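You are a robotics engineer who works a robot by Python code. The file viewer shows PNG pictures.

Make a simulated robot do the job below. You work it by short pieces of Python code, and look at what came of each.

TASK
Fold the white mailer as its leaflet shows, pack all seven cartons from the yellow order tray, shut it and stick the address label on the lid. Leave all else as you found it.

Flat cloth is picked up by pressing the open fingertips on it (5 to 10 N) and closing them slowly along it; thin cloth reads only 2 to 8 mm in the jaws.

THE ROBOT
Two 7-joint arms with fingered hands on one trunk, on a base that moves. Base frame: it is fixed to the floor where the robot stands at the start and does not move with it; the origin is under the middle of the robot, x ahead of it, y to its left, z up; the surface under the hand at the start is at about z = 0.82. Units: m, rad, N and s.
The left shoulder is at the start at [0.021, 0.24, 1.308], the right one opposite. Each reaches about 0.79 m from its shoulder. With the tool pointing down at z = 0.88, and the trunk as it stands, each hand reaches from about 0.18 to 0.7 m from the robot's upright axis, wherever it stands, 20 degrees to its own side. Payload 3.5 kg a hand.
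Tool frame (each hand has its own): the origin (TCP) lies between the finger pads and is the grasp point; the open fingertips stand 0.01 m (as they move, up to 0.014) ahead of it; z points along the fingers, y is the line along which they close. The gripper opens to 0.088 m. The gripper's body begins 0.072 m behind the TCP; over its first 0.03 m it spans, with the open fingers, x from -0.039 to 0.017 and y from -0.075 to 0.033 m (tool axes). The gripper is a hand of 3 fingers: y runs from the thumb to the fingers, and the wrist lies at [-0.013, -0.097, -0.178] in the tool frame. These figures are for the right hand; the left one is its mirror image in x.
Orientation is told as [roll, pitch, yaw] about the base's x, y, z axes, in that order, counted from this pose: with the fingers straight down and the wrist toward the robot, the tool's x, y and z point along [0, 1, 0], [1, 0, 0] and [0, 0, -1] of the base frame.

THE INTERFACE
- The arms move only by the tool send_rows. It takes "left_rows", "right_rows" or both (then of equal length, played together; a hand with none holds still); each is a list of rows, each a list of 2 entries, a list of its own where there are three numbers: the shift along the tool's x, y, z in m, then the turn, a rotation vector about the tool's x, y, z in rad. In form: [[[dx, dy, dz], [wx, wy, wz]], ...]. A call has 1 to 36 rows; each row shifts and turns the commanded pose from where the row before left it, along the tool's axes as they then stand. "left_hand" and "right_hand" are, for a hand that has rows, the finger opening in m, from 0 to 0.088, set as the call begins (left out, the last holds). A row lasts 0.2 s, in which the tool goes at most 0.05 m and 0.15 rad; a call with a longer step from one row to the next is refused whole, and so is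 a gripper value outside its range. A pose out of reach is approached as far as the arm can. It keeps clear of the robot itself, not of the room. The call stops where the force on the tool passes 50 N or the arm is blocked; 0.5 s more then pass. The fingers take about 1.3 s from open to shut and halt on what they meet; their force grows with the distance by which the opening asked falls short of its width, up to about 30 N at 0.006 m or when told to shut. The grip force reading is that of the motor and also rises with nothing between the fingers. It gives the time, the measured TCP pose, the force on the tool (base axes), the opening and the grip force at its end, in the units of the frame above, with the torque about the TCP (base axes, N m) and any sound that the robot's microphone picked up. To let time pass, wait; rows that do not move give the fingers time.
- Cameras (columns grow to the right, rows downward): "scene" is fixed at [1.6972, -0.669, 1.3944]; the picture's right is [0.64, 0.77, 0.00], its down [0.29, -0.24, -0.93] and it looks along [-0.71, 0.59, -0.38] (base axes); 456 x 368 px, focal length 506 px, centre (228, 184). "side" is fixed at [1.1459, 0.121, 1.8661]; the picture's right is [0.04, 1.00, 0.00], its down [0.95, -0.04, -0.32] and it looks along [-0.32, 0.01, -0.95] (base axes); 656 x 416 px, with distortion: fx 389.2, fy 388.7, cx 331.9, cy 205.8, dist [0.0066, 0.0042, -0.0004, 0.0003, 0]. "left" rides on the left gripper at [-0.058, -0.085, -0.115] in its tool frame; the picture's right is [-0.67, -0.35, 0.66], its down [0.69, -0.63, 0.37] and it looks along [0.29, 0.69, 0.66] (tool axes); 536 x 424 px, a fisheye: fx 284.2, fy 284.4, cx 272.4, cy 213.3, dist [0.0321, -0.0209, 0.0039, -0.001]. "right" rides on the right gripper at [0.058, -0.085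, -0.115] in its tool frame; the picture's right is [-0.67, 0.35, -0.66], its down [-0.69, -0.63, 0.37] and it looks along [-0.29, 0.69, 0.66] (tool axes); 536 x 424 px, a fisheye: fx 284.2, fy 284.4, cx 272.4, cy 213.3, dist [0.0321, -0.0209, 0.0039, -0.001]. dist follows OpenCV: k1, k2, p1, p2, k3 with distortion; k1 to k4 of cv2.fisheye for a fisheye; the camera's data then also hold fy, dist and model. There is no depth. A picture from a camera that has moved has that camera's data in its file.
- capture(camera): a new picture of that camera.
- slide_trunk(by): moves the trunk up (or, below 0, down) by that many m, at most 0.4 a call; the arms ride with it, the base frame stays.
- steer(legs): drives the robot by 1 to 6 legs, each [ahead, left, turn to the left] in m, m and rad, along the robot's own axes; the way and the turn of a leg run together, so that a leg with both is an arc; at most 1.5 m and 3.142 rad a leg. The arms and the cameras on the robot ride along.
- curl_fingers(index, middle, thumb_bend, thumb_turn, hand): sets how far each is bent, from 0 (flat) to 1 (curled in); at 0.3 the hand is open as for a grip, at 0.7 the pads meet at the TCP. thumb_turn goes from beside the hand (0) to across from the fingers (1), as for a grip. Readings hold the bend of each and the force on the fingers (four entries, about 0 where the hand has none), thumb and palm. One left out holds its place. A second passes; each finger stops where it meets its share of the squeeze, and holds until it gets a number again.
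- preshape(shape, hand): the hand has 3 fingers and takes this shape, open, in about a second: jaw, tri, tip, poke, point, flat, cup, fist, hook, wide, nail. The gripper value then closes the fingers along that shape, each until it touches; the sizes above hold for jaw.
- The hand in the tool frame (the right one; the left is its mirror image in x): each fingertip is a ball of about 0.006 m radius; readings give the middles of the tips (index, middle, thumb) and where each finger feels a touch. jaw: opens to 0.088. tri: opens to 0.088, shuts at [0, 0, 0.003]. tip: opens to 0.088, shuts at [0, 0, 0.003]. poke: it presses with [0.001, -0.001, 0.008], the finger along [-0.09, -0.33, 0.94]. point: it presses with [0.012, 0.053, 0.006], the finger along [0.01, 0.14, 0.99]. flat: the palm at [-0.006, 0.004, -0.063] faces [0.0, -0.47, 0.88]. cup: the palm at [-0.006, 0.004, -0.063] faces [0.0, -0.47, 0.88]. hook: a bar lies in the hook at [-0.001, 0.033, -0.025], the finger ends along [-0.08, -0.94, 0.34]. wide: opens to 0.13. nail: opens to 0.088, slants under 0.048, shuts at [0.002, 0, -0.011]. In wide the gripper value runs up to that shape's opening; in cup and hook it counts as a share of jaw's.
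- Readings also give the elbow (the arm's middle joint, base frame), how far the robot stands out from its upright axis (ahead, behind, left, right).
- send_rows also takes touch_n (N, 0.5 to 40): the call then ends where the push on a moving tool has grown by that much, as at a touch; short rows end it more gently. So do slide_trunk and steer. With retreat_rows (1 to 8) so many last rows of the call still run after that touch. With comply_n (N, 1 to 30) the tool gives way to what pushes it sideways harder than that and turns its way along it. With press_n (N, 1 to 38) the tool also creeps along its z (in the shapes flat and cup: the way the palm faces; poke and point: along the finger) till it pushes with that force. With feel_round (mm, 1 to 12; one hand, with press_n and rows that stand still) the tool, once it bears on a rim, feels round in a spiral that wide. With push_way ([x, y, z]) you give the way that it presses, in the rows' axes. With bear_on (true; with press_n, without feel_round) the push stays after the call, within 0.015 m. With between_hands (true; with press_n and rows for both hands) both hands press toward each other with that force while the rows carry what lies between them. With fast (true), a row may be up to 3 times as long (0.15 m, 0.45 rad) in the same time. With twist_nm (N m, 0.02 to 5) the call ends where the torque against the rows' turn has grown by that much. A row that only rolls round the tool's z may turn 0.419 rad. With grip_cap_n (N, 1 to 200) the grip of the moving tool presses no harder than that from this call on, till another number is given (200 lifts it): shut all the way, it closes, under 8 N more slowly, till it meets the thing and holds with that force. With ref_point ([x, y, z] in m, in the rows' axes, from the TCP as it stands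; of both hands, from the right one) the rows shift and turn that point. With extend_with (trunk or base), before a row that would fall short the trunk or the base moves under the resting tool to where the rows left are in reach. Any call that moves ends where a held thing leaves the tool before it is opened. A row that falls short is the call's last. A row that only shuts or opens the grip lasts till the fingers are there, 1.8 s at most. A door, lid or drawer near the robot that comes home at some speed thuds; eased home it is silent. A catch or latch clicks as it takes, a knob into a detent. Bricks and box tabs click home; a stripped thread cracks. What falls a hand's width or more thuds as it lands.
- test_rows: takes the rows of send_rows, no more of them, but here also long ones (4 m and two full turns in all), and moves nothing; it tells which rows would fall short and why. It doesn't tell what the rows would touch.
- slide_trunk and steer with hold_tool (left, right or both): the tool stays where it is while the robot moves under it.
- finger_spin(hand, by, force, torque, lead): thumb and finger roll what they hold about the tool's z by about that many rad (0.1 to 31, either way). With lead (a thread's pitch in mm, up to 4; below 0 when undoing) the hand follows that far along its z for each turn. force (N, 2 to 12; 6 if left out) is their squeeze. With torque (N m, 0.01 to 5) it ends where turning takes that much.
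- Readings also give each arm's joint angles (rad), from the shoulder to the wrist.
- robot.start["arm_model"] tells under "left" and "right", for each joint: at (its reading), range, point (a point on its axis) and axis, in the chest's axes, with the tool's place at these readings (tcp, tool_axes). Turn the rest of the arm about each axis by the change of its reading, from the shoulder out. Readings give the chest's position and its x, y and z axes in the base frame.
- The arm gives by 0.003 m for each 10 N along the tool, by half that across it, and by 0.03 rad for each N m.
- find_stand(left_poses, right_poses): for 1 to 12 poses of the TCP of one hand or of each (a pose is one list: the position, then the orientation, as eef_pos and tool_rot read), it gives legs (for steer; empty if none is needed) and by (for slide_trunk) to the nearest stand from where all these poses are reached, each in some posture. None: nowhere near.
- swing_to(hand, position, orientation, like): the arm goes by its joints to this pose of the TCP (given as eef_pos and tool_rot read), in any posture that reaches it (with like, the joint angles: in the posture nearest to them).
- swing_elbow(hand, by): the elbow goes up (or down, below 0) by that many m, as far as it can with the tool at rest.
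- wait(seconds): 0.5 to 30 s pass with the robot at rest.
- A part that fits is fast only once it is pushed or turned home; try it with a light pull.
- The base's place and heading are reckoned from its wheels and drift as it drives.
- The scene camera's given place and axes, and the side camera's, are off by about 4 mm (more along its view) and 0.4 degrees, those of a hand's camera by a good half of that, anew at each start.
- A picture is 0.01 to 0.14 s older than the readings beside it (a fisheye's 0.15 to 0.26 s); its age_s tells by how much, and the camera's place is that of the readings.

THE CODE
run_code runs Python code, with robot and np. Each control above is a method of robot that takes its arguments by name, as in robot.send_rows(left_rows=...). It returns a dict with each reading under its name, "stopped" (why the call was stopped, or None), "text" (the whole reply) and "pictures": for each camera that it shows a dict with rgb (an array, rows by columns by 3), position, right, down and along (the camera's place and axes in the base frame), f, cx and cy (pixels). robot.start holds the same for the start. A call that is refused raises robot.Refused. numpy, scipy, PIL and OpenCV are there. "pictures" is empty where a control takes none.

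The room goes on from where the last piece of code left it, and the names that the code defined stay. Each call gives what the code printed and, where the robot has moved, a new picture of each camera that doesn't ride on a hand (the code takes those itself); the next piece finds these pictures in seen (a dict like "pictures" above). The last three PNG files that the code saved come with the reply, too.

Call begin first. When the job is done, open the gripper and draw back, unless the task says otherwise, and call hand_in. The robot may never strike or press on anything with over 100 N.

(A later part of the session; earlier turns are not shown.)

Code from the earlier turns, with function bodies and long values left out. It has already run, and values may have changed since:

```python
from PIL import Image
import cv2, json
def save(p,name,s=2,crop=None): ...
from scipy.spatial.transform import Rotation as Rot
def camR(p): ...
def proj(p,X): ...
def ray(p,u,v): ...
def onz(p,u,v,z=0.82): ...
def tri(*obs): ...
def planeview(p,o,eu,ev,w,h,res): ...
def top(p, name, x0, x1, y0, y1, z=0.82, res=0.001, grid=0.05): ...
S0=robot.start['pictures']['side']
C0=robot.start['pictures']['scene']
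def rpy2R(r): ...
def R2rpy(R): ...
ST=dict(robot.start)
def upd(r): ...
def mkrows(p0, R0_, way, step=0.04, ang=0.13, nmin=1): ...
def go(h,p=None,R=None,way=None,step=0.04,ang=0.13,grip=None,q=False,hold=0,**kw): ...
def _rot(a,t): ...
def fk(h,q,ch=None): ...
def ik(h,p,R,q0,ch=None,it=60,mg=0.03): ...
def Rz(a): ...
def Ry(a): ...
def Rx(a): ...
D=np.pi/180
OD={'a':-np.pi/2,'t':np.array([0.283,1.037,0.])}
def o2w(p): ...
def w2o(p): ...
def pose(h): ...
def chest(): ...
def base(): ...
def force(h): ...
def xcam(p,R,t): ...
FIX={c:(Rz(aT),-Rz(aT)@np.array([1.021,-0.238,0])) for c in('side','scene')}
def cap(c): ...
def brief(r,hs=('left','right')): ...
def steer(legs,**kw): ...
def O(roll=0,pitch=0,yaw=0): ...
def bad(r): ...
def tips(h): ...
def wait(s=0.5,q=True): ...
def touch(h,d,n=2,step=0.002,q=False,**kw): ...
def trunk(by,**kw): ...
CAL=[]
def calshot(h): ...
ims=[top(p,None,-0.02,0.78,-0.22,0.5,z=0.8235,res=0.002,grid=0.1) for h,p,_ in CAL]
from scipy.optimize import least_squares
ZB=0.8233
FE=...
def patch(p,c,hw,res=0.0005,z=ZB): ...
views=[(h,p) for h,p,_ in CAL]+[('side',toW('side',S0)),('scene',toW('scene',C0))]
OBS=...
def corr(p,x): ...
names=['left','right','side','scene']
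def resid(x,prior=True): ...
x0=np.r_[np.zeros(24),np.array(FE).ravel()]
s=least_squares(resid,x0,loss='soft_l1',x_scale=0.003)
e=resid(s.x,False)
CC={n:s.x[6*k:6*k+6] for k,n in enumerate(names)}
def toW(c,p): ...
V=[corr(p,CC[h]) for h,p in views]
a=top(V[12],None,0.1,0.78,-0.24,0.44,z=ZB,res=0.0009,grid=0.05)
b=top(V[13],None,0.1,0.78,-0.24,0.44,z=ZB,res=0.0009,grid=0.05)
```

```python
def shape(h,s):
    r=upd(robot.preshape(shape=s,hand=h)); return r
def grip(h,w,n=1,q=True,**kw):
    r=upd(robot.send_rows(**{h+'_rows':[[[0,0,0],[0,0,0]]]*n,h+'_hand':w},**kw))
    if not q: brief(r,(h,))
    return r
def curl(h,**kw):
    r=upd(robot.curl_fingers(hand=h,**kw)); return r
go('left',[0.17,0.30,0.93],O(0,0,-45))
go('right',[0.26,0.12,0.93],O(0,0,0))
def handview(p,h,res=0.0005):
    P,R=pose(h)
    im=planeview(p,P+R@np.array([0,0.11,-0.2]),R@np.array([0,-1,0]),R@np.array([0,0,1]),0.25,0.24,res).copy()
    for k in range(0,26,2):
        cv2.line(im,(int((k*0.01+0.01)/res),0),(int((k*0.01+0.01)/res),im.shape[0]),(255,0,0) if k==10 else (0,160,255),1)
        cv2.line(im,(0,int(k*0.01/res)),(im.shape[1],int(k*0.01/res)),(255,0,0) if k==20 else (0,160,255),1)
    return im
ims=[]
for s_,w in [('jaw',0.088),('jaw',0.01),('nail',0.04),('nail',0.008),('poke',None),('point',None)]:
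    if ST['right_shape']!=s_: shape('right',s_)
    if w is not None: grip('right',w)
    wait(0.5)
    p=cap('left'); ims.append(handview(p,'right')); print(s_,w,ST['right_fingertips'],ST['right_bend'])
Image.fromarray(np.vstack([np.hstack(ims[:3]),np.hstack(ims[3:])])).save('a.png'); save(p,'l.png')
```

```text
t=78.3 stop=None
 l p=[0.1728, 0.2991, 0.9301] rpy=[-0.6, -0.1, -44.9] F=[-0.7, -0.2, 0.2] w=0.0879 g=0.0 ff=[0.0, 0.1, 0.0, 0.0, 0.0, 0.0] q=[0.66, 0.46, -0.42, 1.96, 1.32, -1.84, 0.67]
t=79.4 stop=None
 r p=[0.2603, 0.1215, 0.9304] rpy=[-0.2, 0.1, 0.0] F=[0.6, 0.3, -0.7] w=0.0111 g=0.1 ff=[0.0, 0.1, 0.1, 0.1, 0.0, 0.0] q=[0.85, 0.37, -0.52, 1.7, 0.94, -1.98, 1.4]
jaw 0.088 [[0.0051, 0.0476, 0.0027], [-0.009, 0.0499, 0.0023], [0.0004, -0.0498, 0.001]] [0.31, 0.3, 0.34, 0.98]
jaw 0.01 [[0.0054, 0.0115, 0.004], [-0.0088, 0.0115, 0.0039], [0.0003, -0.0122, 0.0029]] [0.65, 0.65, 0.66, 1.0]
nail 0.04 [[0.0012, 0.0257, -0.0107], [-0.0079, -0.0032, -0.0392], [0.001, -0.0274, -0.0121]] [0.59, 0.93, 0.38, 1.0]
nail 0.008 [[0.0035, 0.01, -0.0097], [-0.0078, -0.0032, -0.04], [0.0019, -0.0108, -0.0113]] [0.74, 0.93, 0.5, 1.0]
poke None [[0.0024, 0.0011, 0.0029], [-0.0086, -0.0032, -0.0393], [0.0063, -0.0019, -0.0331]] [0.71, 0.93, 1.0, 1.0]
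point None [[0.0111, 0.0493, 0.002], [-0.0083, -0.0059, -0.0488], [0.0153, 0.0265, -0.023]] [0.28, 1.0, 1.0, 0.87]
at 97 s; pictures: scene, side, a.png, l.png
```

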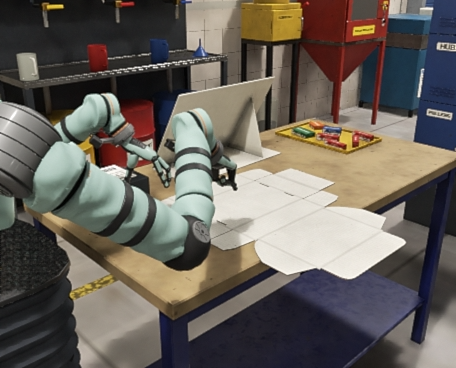

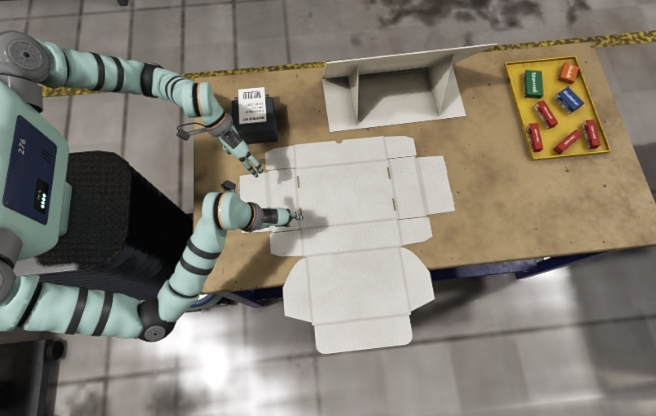

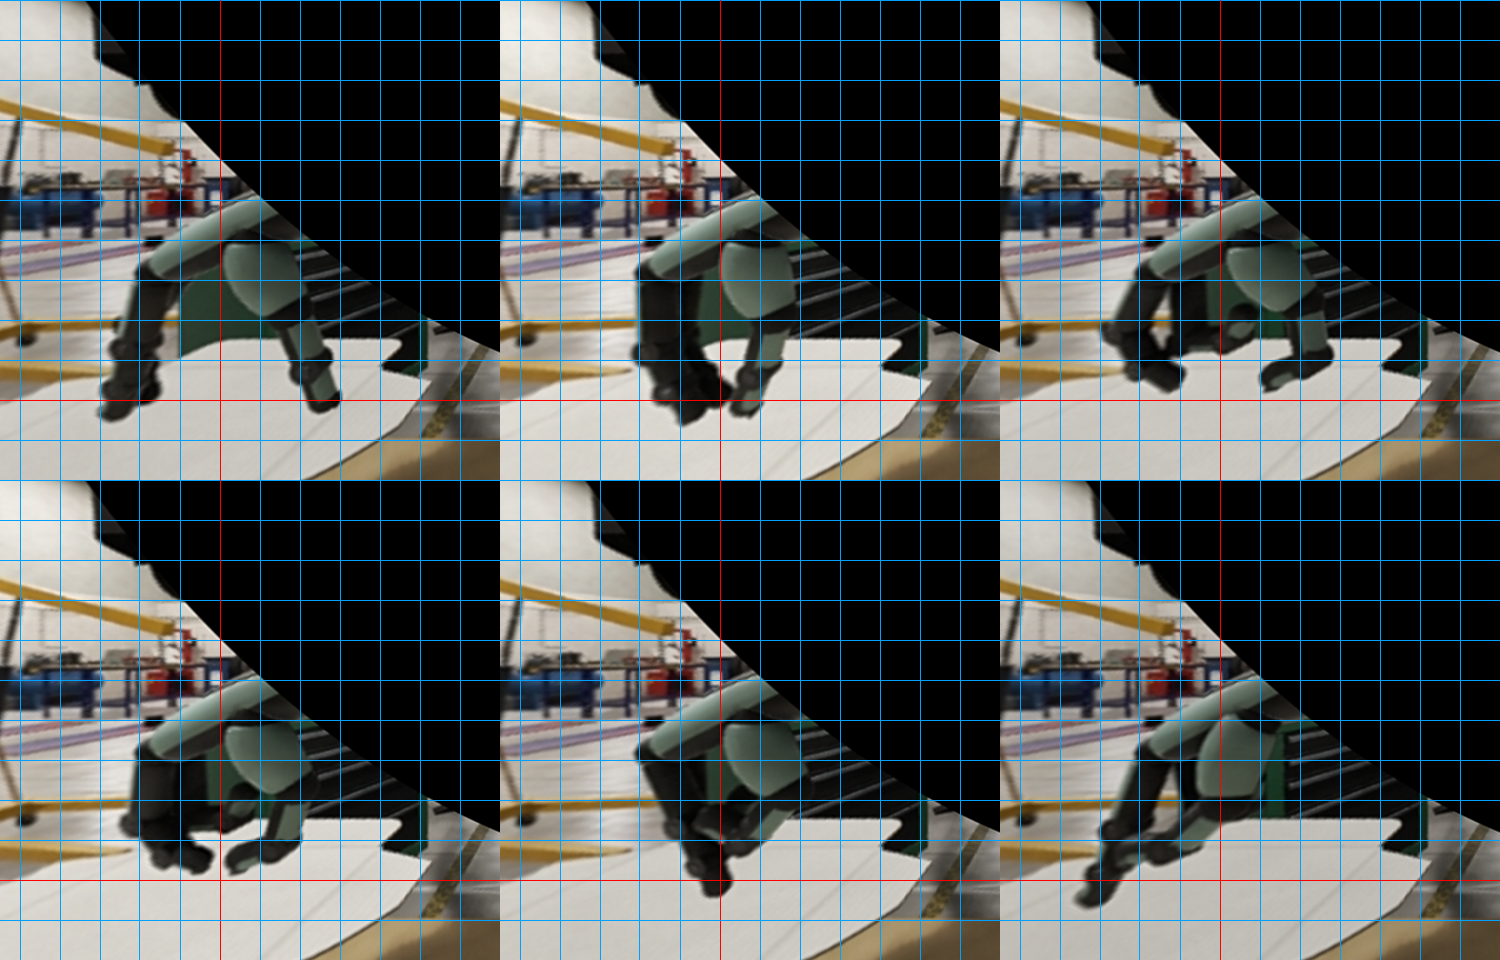

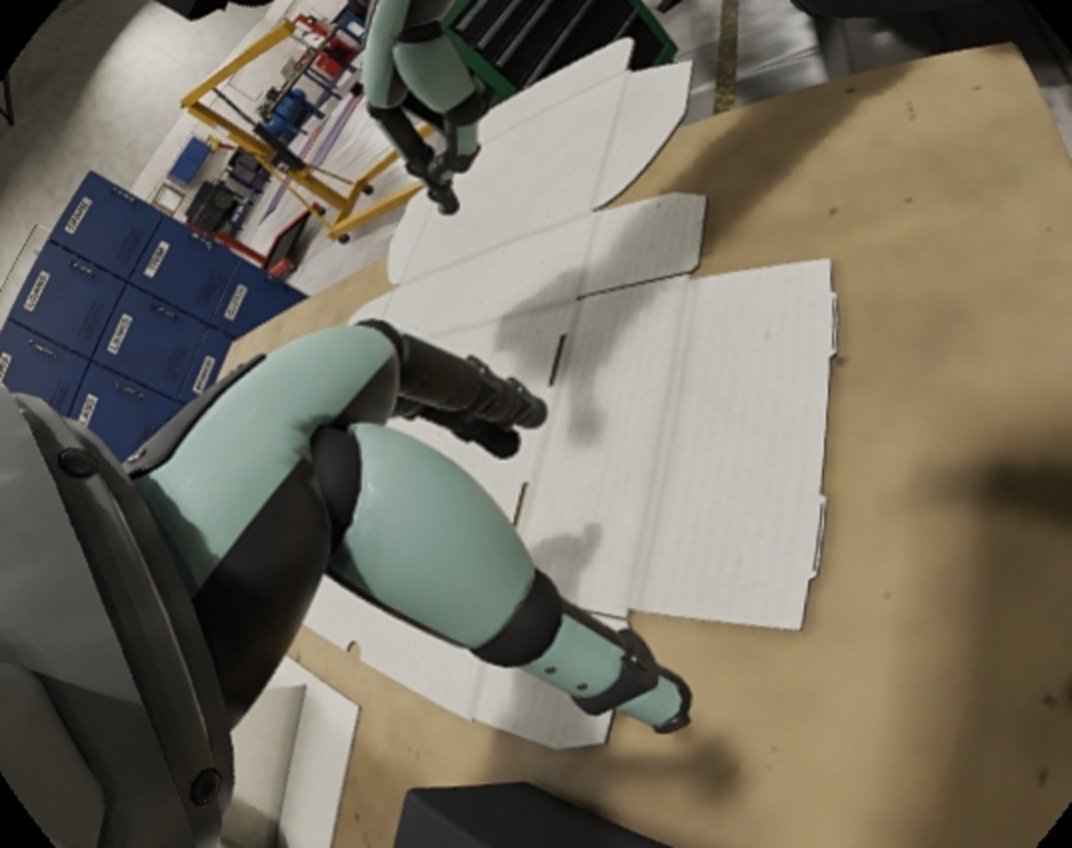

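```python
def Tm(R=np.eye(3),t=(0,0,0)):
    T=np.eye(4); T[:3,:3]=R; T[:3,3]=t; return T
# panel frame: x along the hinge, y outward from the hinge, z = inner face normal
def hinge(origin,out,ang):
    y=np.array([out[0],out[1],0.]); z=np.array([0,0,1.]); x=np.cross(y,z)
    return Tm(np.array([x,y,z]).T,[origin[0],origin[1],0])@Tm(Rx(ang*D))
ZM=0.8218
BX=dict(X=0.4378,Y=0.2242,yaw=180.,z=0.,fw=0,bw=0,lid=0,tuck=0,wL=0,wR=0,eFL=0,eFR=0,eBL=0,eBR=0,sL=0,sR=0,iL=0,iR=0)
WING=[(0.002,0),(0.004,0.012),(0.012,0.027),(0.03,0.046),(0.05,0.059),(0.075,0.0705),(0.150,0.0705),(0.172,0)]
EAR=[(0.003,0),(0.003,0.083),(0.007,0.088),(0.060,0.088),(0.072,0.063),(0.076,0)]
def frames(b):
    F={}; B=Tm(Rz(b['yaw']*D),[b['X'],b['Y'],ZM+b.get('z',0)]); F['base']=B
    F['fw']=B@hinge((0,-0.092),(0,-1),b['fw']); F['bw']=B@hinge((0,0.092),(0,1),b['bw'])
    F['lid']=F['bw']@hinge((0,0.078),(0,1),b['lid']); F['tuck']=F['lid']@hinge((0,0.1795),(0,1),b['tuck'])
    for s,n in((1,'R'),(-1,'L')):
        F['w'+n]=F['lid']@hinge((s*0.127,0),(s,0),b['w'+n])
        F['eB'+n]=F['bw']@hinge((s*0.135,0),(s,0),b['eB'+n])
        F['eF'+n]=F['fw']@hinge((-s*0.135,0),(-s,0),b['eF'+n])
        F['s'+n]=B@hinge((s*0.138,0),(s,0),b['s'+n])
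        F['p'+n]=F['s'+n]@hinge((0,0.079),(0,1),b['i'+n]/2)
        F['i'+n]=F['p'+n]@hinge((0,0.006),(0,1),b['i'+n]/2)
    return F
POLY={'base':[(-0.138,-0.092),(0.138,-0.092),(0.138,0.092),(-0.138,0.092)],
 'fw':[(-0.135,0),(0.135,0),(0.135,0.078),(0.01,0.078),(0.007,0.071),(0,0.068),(-0.007,0.071),(-0.01,0.078),(-0.135,0.078)],
 'bw':[(-0.135,0),(0.135,0),(0.135,0.078),(-0.135,0.078)],
 'lid':[(-0.127,0),(0.127,0),(0.127,0.1795),(-0.127,0.1795)],
 'tuck':[(-0.123,0),(0.123,0),(0.123,0.054),(0.117,0.068),(0.103,0.074),(-0.103,0.074),(-0.117,0.068),(-0.123,0.054)]}
for s_,n in((1,'R'),(-1,'L')):
    POLY['w'+n]=[(-s_*a,b) for a,b in WING]; POLY['eB'+n]=[(-s_*a,b) for a,b in EAR]; POLY['eF'+n]=[(s_*a,b) for a,b in EAR]
    POLY['s'+n]=[(-0.093,0),(0.093,0),(0.093,0.079),(-0.093,0.079)]
    POLY['i'+n]=[(-0.0895,0),(0.0895,0),(0.087,0.0765),(-0.087,0.0765)]
def pp(b,name,x,y,z=0): return (frames(b)[name]@np.array([x,y,z,1]))[:3]
def overlay(p,b,s=2,crop=None,only=None,marks=(),alpha=0.75):
    im=p['rgb']; x0=y0=0
    if crop: x0,y0=crop[:2]; im=im[crop[1]:crop[3],crop[0]:crop[2]]
    im=cv2.resize(im,None,fx=s,fy=s,interpolation=cv2.INTER_CUBIC); ov=im.copy()
    f=lambda q:((q-[x0,y0])+0.5)*s-0.5
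    if b is not None:
        F=frames(b)
        for n,P in POLY.items():
            if only and n not in only: continue
            P=np.array(P); P=np.vstack([P,P[:1]]); Q=np.vstack([np.linspace(P[i],P[i+1],12) for i in range(len(P)-1)])
            X=(F[n]@np.c_[Q,np.zeros(len(Q)),np.ones(len(Q))].T).T[:,:3]; q=f(proj(p,X))
            col={'e':(255,0,255),'s':(0,200,0),'i':(0,120,255),'w':(255,120,0)}.get(n[0],(255,0,0))
            for i in range(len(q)-1):
                if np.abs(q[i:i+2]).max()<5000: cv2.line(ov,tuple(np.int32(q[i]*16).tolist()),tuple(np.int32(q[i+1]*16).tolist()),col,1,cv2.LINE_AA,4)
    for m in marks:
        q=f(proj(p,m))
        if np.abs(q).max()<5000: cv2.circle(ov,tuple(np.int32(q).tolist()),4,(255,255,0),1)
    return cv2.addWeighted(im,1-alpha,ov,alpha,0)
SC=(150,90,450,390); CCR=(60,60,420,300)
def look(b=None,hands=('left','right'),fixed=True,w=True):
    global PIC
    if w: wait(0.5)
    PIC={c:cap(c) for c in list(hands)+(['side','scene'] if fixed else [])}
    show(b,hands,fixed)
def show(b=None,hands=('left','right'),fixed=True):
    if fixed: Image.fromarray(np.hstack([overlay(PIC['side'],b,2.4,SC),overlay(PIC['scene'],b,3,CCR)])).save('fixed.png')
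    for h in hands: Image.fromarray(overlay(PIC[h],b,2)).save(h+'.png')
shape('right','jaw')
go('left',[0.15,0.36,0.98],O(0,0,0))
go('right',way=[([0.37,0.16,0.88],O()),([0.37,0.16,0.84],O())],grip=0.07)
r=touch('right',[0,0,-0.02],step=0.002); print(tips('right'))
p,R=pose('right')
r=go('right',p+[-0.05,-0.008,0],O(),step=0.008,press_n=6)
look(BX,hands=('left',))
```

```text
t=100.5 stop=None
 l p=[0.1495, 0.3595, 0.9804] rpy=[0.5, -0.3, -0.4] F=[0.2, 1.1, -0.2] w=0.0879 g=0.2 ff=[0.0, 0.1, 0.1, 0.1, 0.0, 0.0] q=[0.7, 0.52, -0.44, 2.24, 1.4, -2.53, 1.85]
t=102.0 stop=None
 r p=[0.3715, 0.1594, 0.8395] rpy=[0.0, 0.2, 0.0] F=[-0.3, -0.8, 0.2] w=0.0701 g=0.1 ff=[0.0, 0.0, 0.1, 0.1, 0.0, 0.0] q=[1.14, 0.17, -0.66, 0.76, 0.68, -1.2, 1.04]
t=103.5 stop=stopped in row 5 (right hand): the force on the tool changed by as much as was asked; the commanded pose now lies on the row's line, as far along as the tool got
 r p=[0.3711, 0.16, 0.8339] rpy=[0.0, 0.1, 0.0] F=[-0.0, 0.3, 0.4] w=0.0701 g=0.1 ff=[0.0, 0.3, 0.0, 0.1, 0.0, 0.0] q=[1.13, 0.16, -0.66, 0.75, 0.67, -1.18, 1.03]
  | stopped in row 5 (right hand): the force on the tool changed by as much as was asked; the commanded pose now lies on the row's line, as far along as the tool got
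[[0.41139422 0.16470821 0.8290597 ]
 [0.41219865 0.15130837 0.8307589 ]
 [0.3287971  0.15959138 0.8309423 ]]
t=105.3 stop=None
 r p=[0.3209, 0.1531, 0.8318] rpy=[0.0, -0.5, 0.1] F=[2.3, 1.8, 5.7] w=0.0698 g=0.0 ff=[0.1, 5.6, 0.1, 0.0, 0.1, 0.0] q=[0.93, 0.25, -0.65, 1.17, 0.64, -1.41, 1.18]
at 106 s; pictures: scene, side, fixed.png, left.png
```

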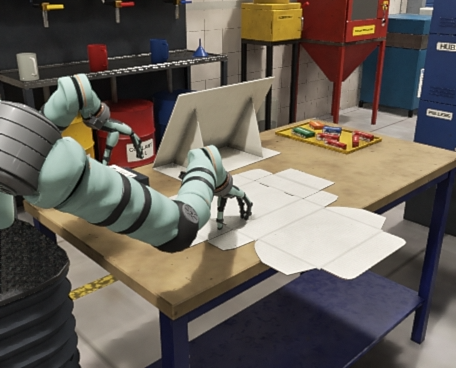

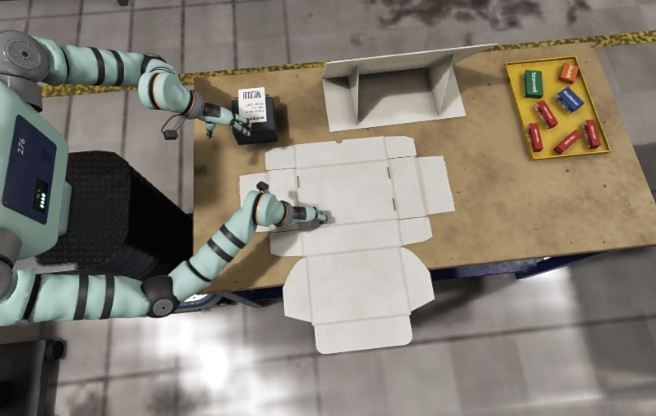

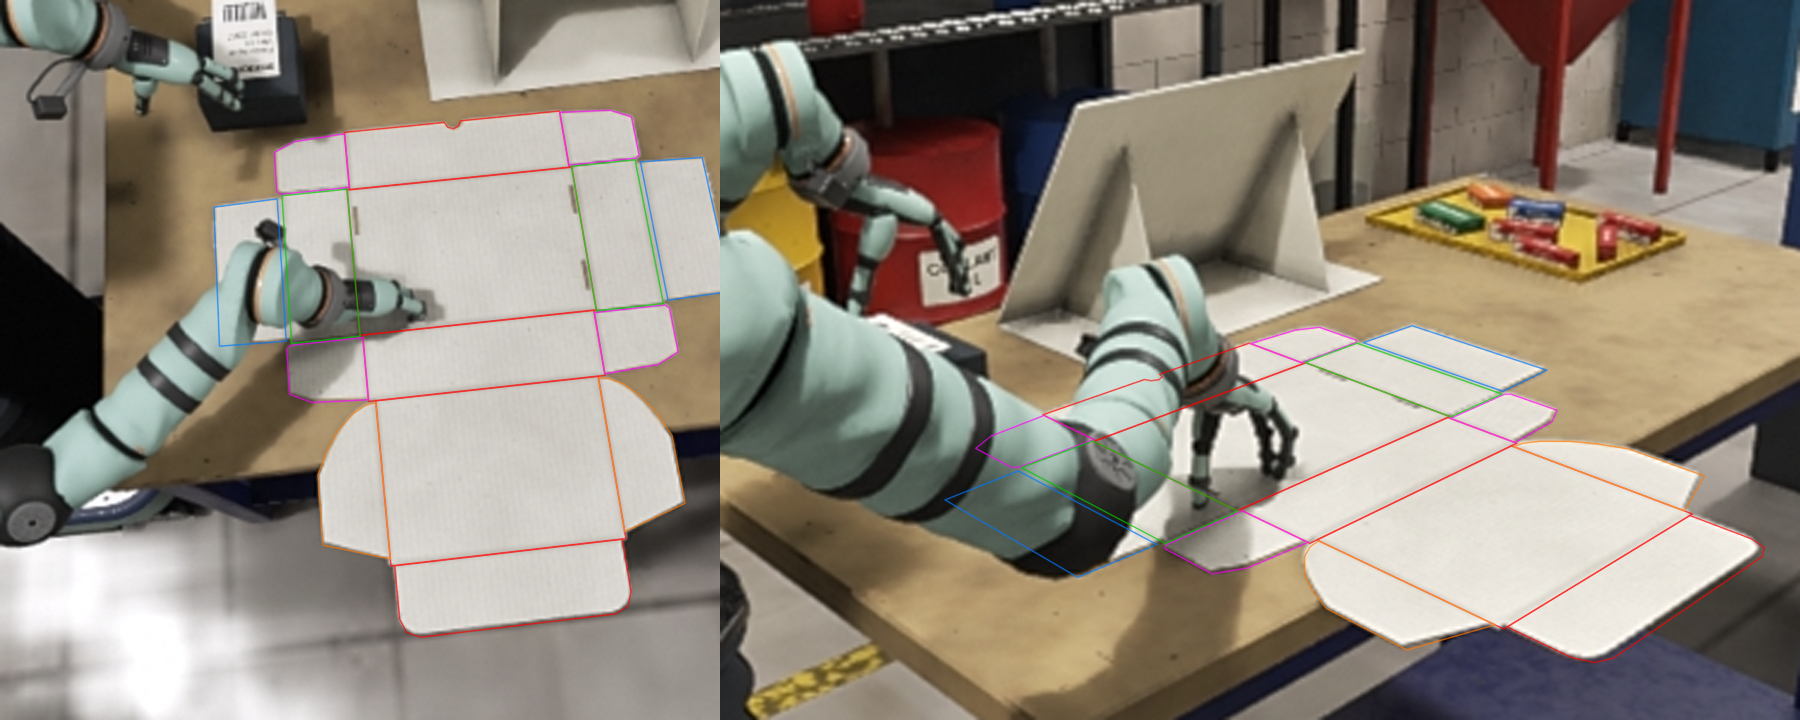

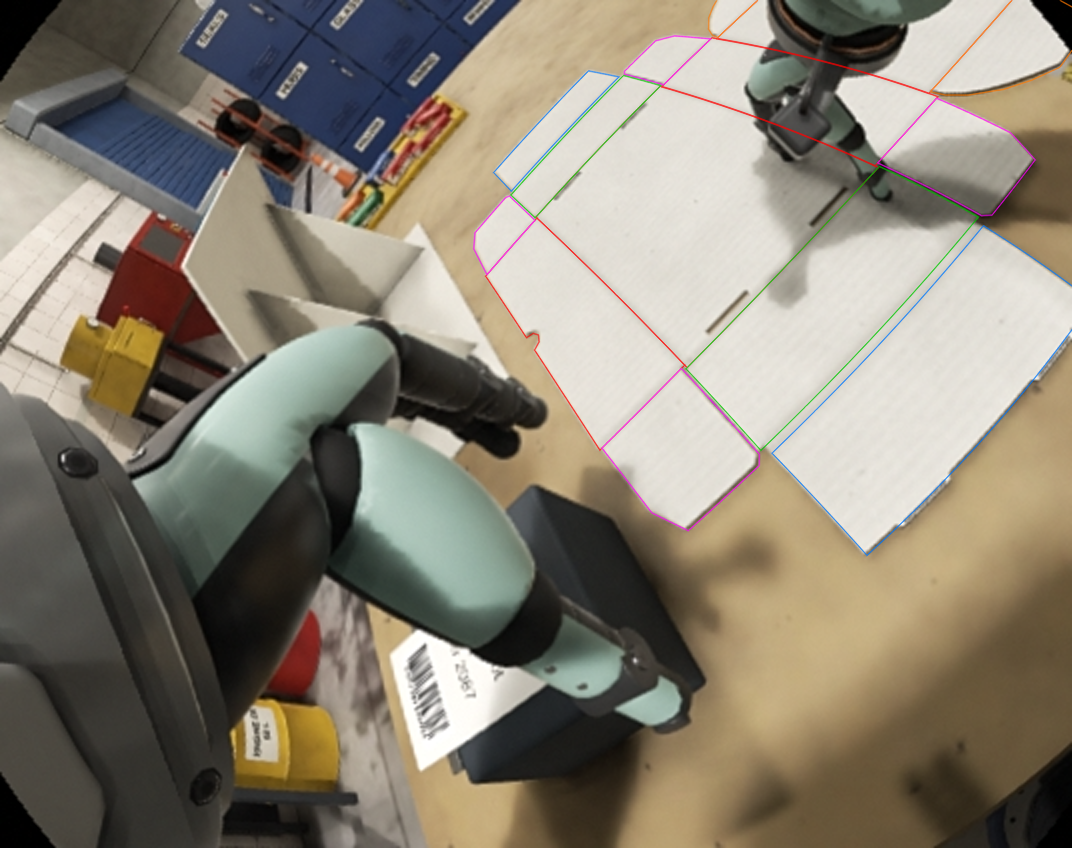

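```python
def tipat(h,X,R,k=0,ft=None):
    ft=np.array(ST[h+'_fingertips'] if ft is None else ft)
    t=ft[k] if isinstance(k,int) else ft[list(k)].mean(0)
    return np.asarray(X,float)-R@t
p,R=pose('right'); go('right',p+[0,0,0.04],O(),q=True)
curl('right',index=0.15,middle=0.15,thumb_bend=0.3,thumb_turn=0.3); print(ST['right_fingertips'])
```

```text
[[0.007, 0.0663, -0.0072], [-0.0092, 0.0703, -0.0024], [0.0509, -0.0486, -0.0113]]
at 108 s; pictures: scene, side
```

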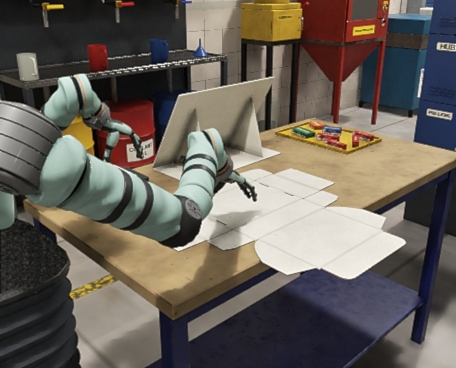

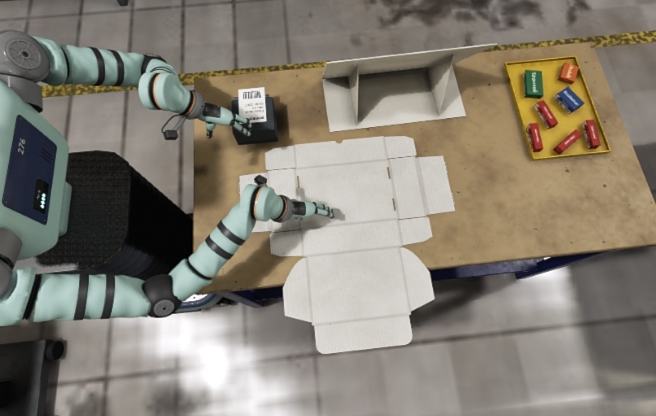

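```python
curl('right',thumb_bend=0.7,thumb_turn=1.0); print(ST['right_fingertips'])
curl('right',thumb_bend=1.0); print(ST['right_fingertips'])
R=O(0,-8,0)
go('right',tipat('right',[0.40,0.16,0.84],R,1),R)
r=touch('right',[0,0,-0.02],step=0.002); print(tips('right'))
p,R=pose('right')
r=go('right',p+[-0.0,0,0],R,hold=4,press_n=10,push_way=(R.T@[0,0,-1]).tolist())
p,R=pose('right')
r=go('right',p+[-0.03,0,0],R,step=0.005,press_n=10,push_way=(R.T@[0,0,-1]).tolist()); print(tips('right'))
look(BX,hands=('left',))
```

```text
[[0.007, 0.0663, -0.0072], [-0.0092, 0.0703, -0.0024], [0.0002, -0.0115, 0.0041]]
[[0.007, 0.0663, -0.0072], [-0.0092, 0.0703, -0.0024], [0.0159, 0.0308, -0.0294]]
t=111.3 stop=None
 r p=[0.3309, 0.17, 0.8297] rpy=[-0.1, -7.9, 0.1] F=[-0.3, 0.3, 0.4] w=0.0335 g=0.2 ff=[0.1, 0.1, 0.0, 0.0, 0.0, 0.1] q=[0.92, 0.22, -0.7, 1.16, 0.46, -1.29, 1.25]
t=113.5 stop=stopped in row 9 (right hand): the force on the tool changed by as much as was asked; the commanded pose now lies on the row's line, as far along as the tool got
 r p=[0.3303, 0.1696, 0.8149] rpy=[-0.0, -8.1, 0.2] F=[0.8, 0.2, 1.2] w=0.0335 g=0.9 ff=[0.1, 1.6, 0.1, 0.0, 0.1, 0.1] q=[0.91, 0.21, -0.71, 1.12, 0.43, -1.24, 1.24]
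  | stopped in row 9 (right hand): the force on the tool changed by as much as was asked; the commanded pose now lies on the row's line, as far along as the tool got
[[0.39490744 0.17680702 0.8313459 ]
 [0.40019335 0.15902386 0.82723999]
 [0.35616975 0.19668302 0.85262209]]
t=115.0 stop=None
 r p=[0.331, 0.1702, 0.8116] rpy=[-0.0, -9.3, -0.0] F=[-0.6, -0.2, 9.1] w=0.0335 g=4.1 ff=[0.0, 9.1, 0.0, 0.0, 0.0, 0.0] q=[0.9, 0.21, -0.72, 1.11, 0.39, -1.21, 1.25]
t=116.7 stop=None
 r p=[0.3011, 0.1682, 0.811] rpy=[0.0, -9.0, -0.0] F=[4.4, -0.9, 9.0] w=0.0335 g=4.0 ff=[0.3, 7.6, 0.1, 0.0, 0.0, 0.0] q=[0.81, 0.23, -0.71, 1.28, 0.38, -1.32, 1.29]
[[0.36546435 0.17514875 0.82847784]
 [0.37184696 0.15924366 0.82645287]
 [0.32647103 0.1951798  0.84913255]]
at 117 s; pictures: scene, side, fixed.png, left.png
```

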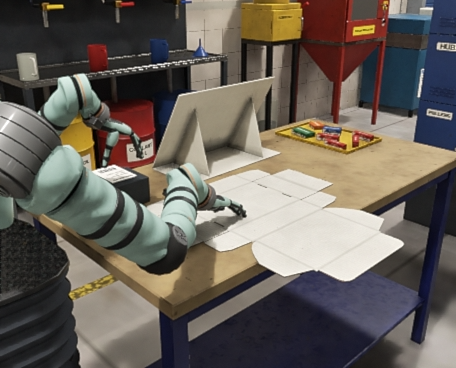

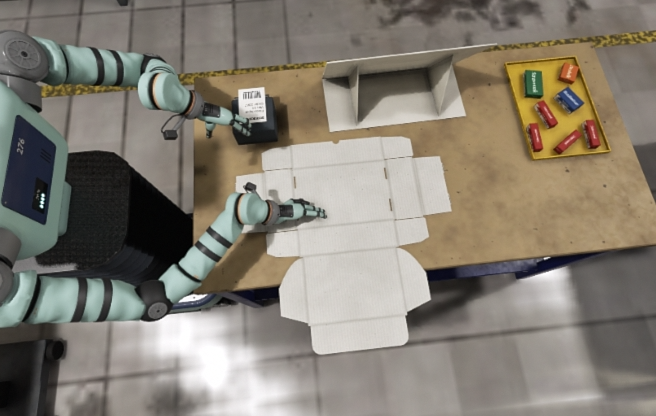

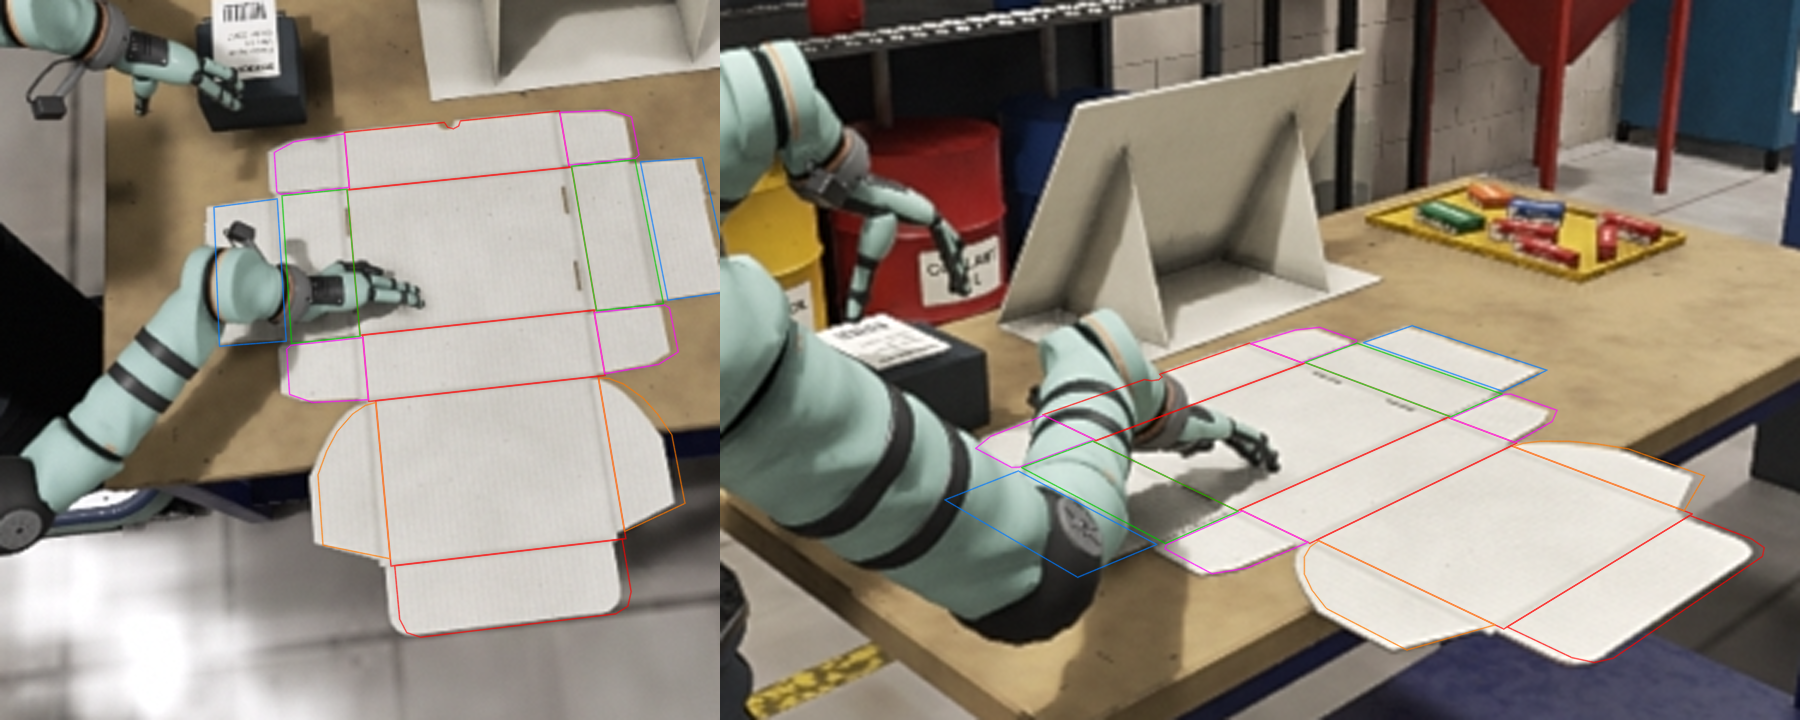

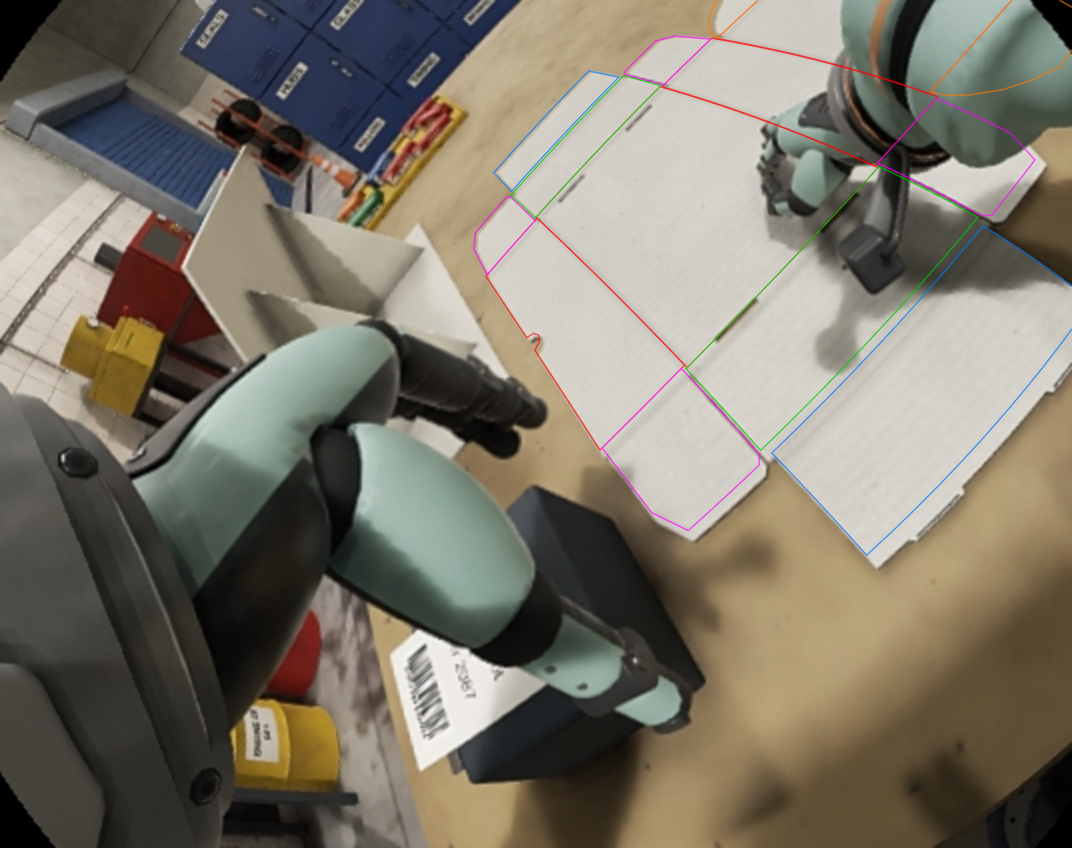

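```python
from scipy.ndimage import map_coordinates
def whiteness(rgb):
    a=rgb.astype(np.float32); mx=a.max(-1); mn=a.min(-1)
    return cv2.GaussianBlur(np.clip(mn-1.5*(mx-mn),0,255),(0,0),0.6)
def free_edges(n):
    P=np.array(POLY[n]); E=[]
    for i in range(len(P)):
        a,b=P[i],P[(i+1)%len(P)]
        if abs(a[1])<1e-6 and abs(b[1])<1e-6: continue
        E.append((a,b))
    if n in('base','bw','lid'): return []
    if n=='fw': E=[e for e in E if min(e[0][1],e[1][1])>0.06]
    if n[0]=='s': return []
    return E
def autofit(b,free,cams,panels,rng=(8,5,3),verbose=True,thr=18):
    b=dict(b); S=[]
    for n in panels:
        c=np.array(POLY[n]).mean(0)
        for a,e in free_edges(n):
            L=np.linalg.norm(e-a); t=(e-a)/L; nn=np.array([t[1],-t[0]]); nn*=np.sign(nn@((a+e)/2-c))
            for f in (np.arange(max(1,int(L/0.007)))+0.5)/max(1,int(L/0.007)): S.append((n,a+f*(e-a),t,nn))
    sc=np.array([0.001 if k in('X','Y','z') else 0.5 for k in free])
    def pts(b,off=0):
        F=frames(b); return np.array([(F[n]@np.r_[q+(t*1e-3 if off==1 else nn*1e-3 if off==2 else 0),0,1])[:3] for n,q,t,nn in S])
    Wh={c:whiteness(PIC[c]['rgb']) for c in cams}
    for r in rng:
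        T=[]; X=pts(b); Xt=pts(b,1); Xn=pts(b,2)
        for c in cams:
            p=PIC[c]; q=proj(p,X); t=proj(p,Xt)-q; o=proj(p,Xn)-q; t/=np.linalg.norm(t,axis=1)[:,None]+1e-9
            nn=np.c_[t[:,1],-t[:,0]]; nn*=np.sign((nn*o).sum(1))[:,None]
            ss=np.arange(-r-1,r+1.01,0.25); Q=q[:,None]+ss[None,:,None]*nn[:,None]
            v=map_coordinates(Wh[c],[Q[...,1],Q[...,0]],order=1,cval=np.nan)
            g=v[:,:-8]-v[:,8:]; ok=np.isfinite(g).all(1); g=np.nan_to_num(g); k=g.argmax(1); gm=g.max(1)
            ok&=(gm>thr*2)&(k>0)&(k<g.shape[1]-1)&(v[np.arange(len(k)),k]>90)
            T.append((p,ok,q+ss[k+4][:,None]*nn,nn))
        def res(x):
            bb=dict(b); 
            for k,d,s in zip(free,x,sc): bb[k]=b[k]+d*s
            X=pts(bb); return np.r_[np.concatenate([((proj(p,X)-tq)*nn).sum(1)[ok] for p,ok,tq,nn in T]),x*0.02]
        s=least_squares(res,np.zeros(len(free)),loss='cauchy',f_scale=0.8)
        for k,d,s_ in zip(free,s.x,sc): b[k]=b[k]+d*s_
    if verbose: print({k:round(float(b[k]),4 if k in('X','Y','z') else 1) for k in free},'n',[int(t[1].sum()) for t in T],'med',round(float(np.median(np.abs(s.fun))),2))
    return b
p,R=pose('right'); go('right',p+[0,0,0.06],O(),q=True)
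shape('right','nail'); grip('right',0.044); print(ST['right_fingertips'])
go('right',[0.22,-0.12,0.93],O(0,0,35))
look(None,w=True)
BX=autofit(BX,['X','Y','yaw'],['left','right','side'],list(POLY)); show(BX)
```

```text
[[0.0025, 0.0169, -0.0125], [-0.0074, -0.003, -0.0413], [0.0014, -0.0194, -0.0122]]
t=122.6 stop=None
 r p=[0.2164, -0.12, 0.931] rpy=[-0.2, 0.0, 34.6] F=[-0.1, 0.2, -0.3] w=0.0428 g=0.1 ff=[0.1, 0.0, 0.1, 0.0, 0.1, 0.0] q=[0.49, 0.97, -0.15, 1.7, 1.64, -1.48, 0.17]
{'X': 0.4303, 'Y': 0.2246, 'yaw': 179.8} n [235, 194, 339] med 0.49
at 123 s; pictures: scene, side, fixed.png, left.png, right.png
```

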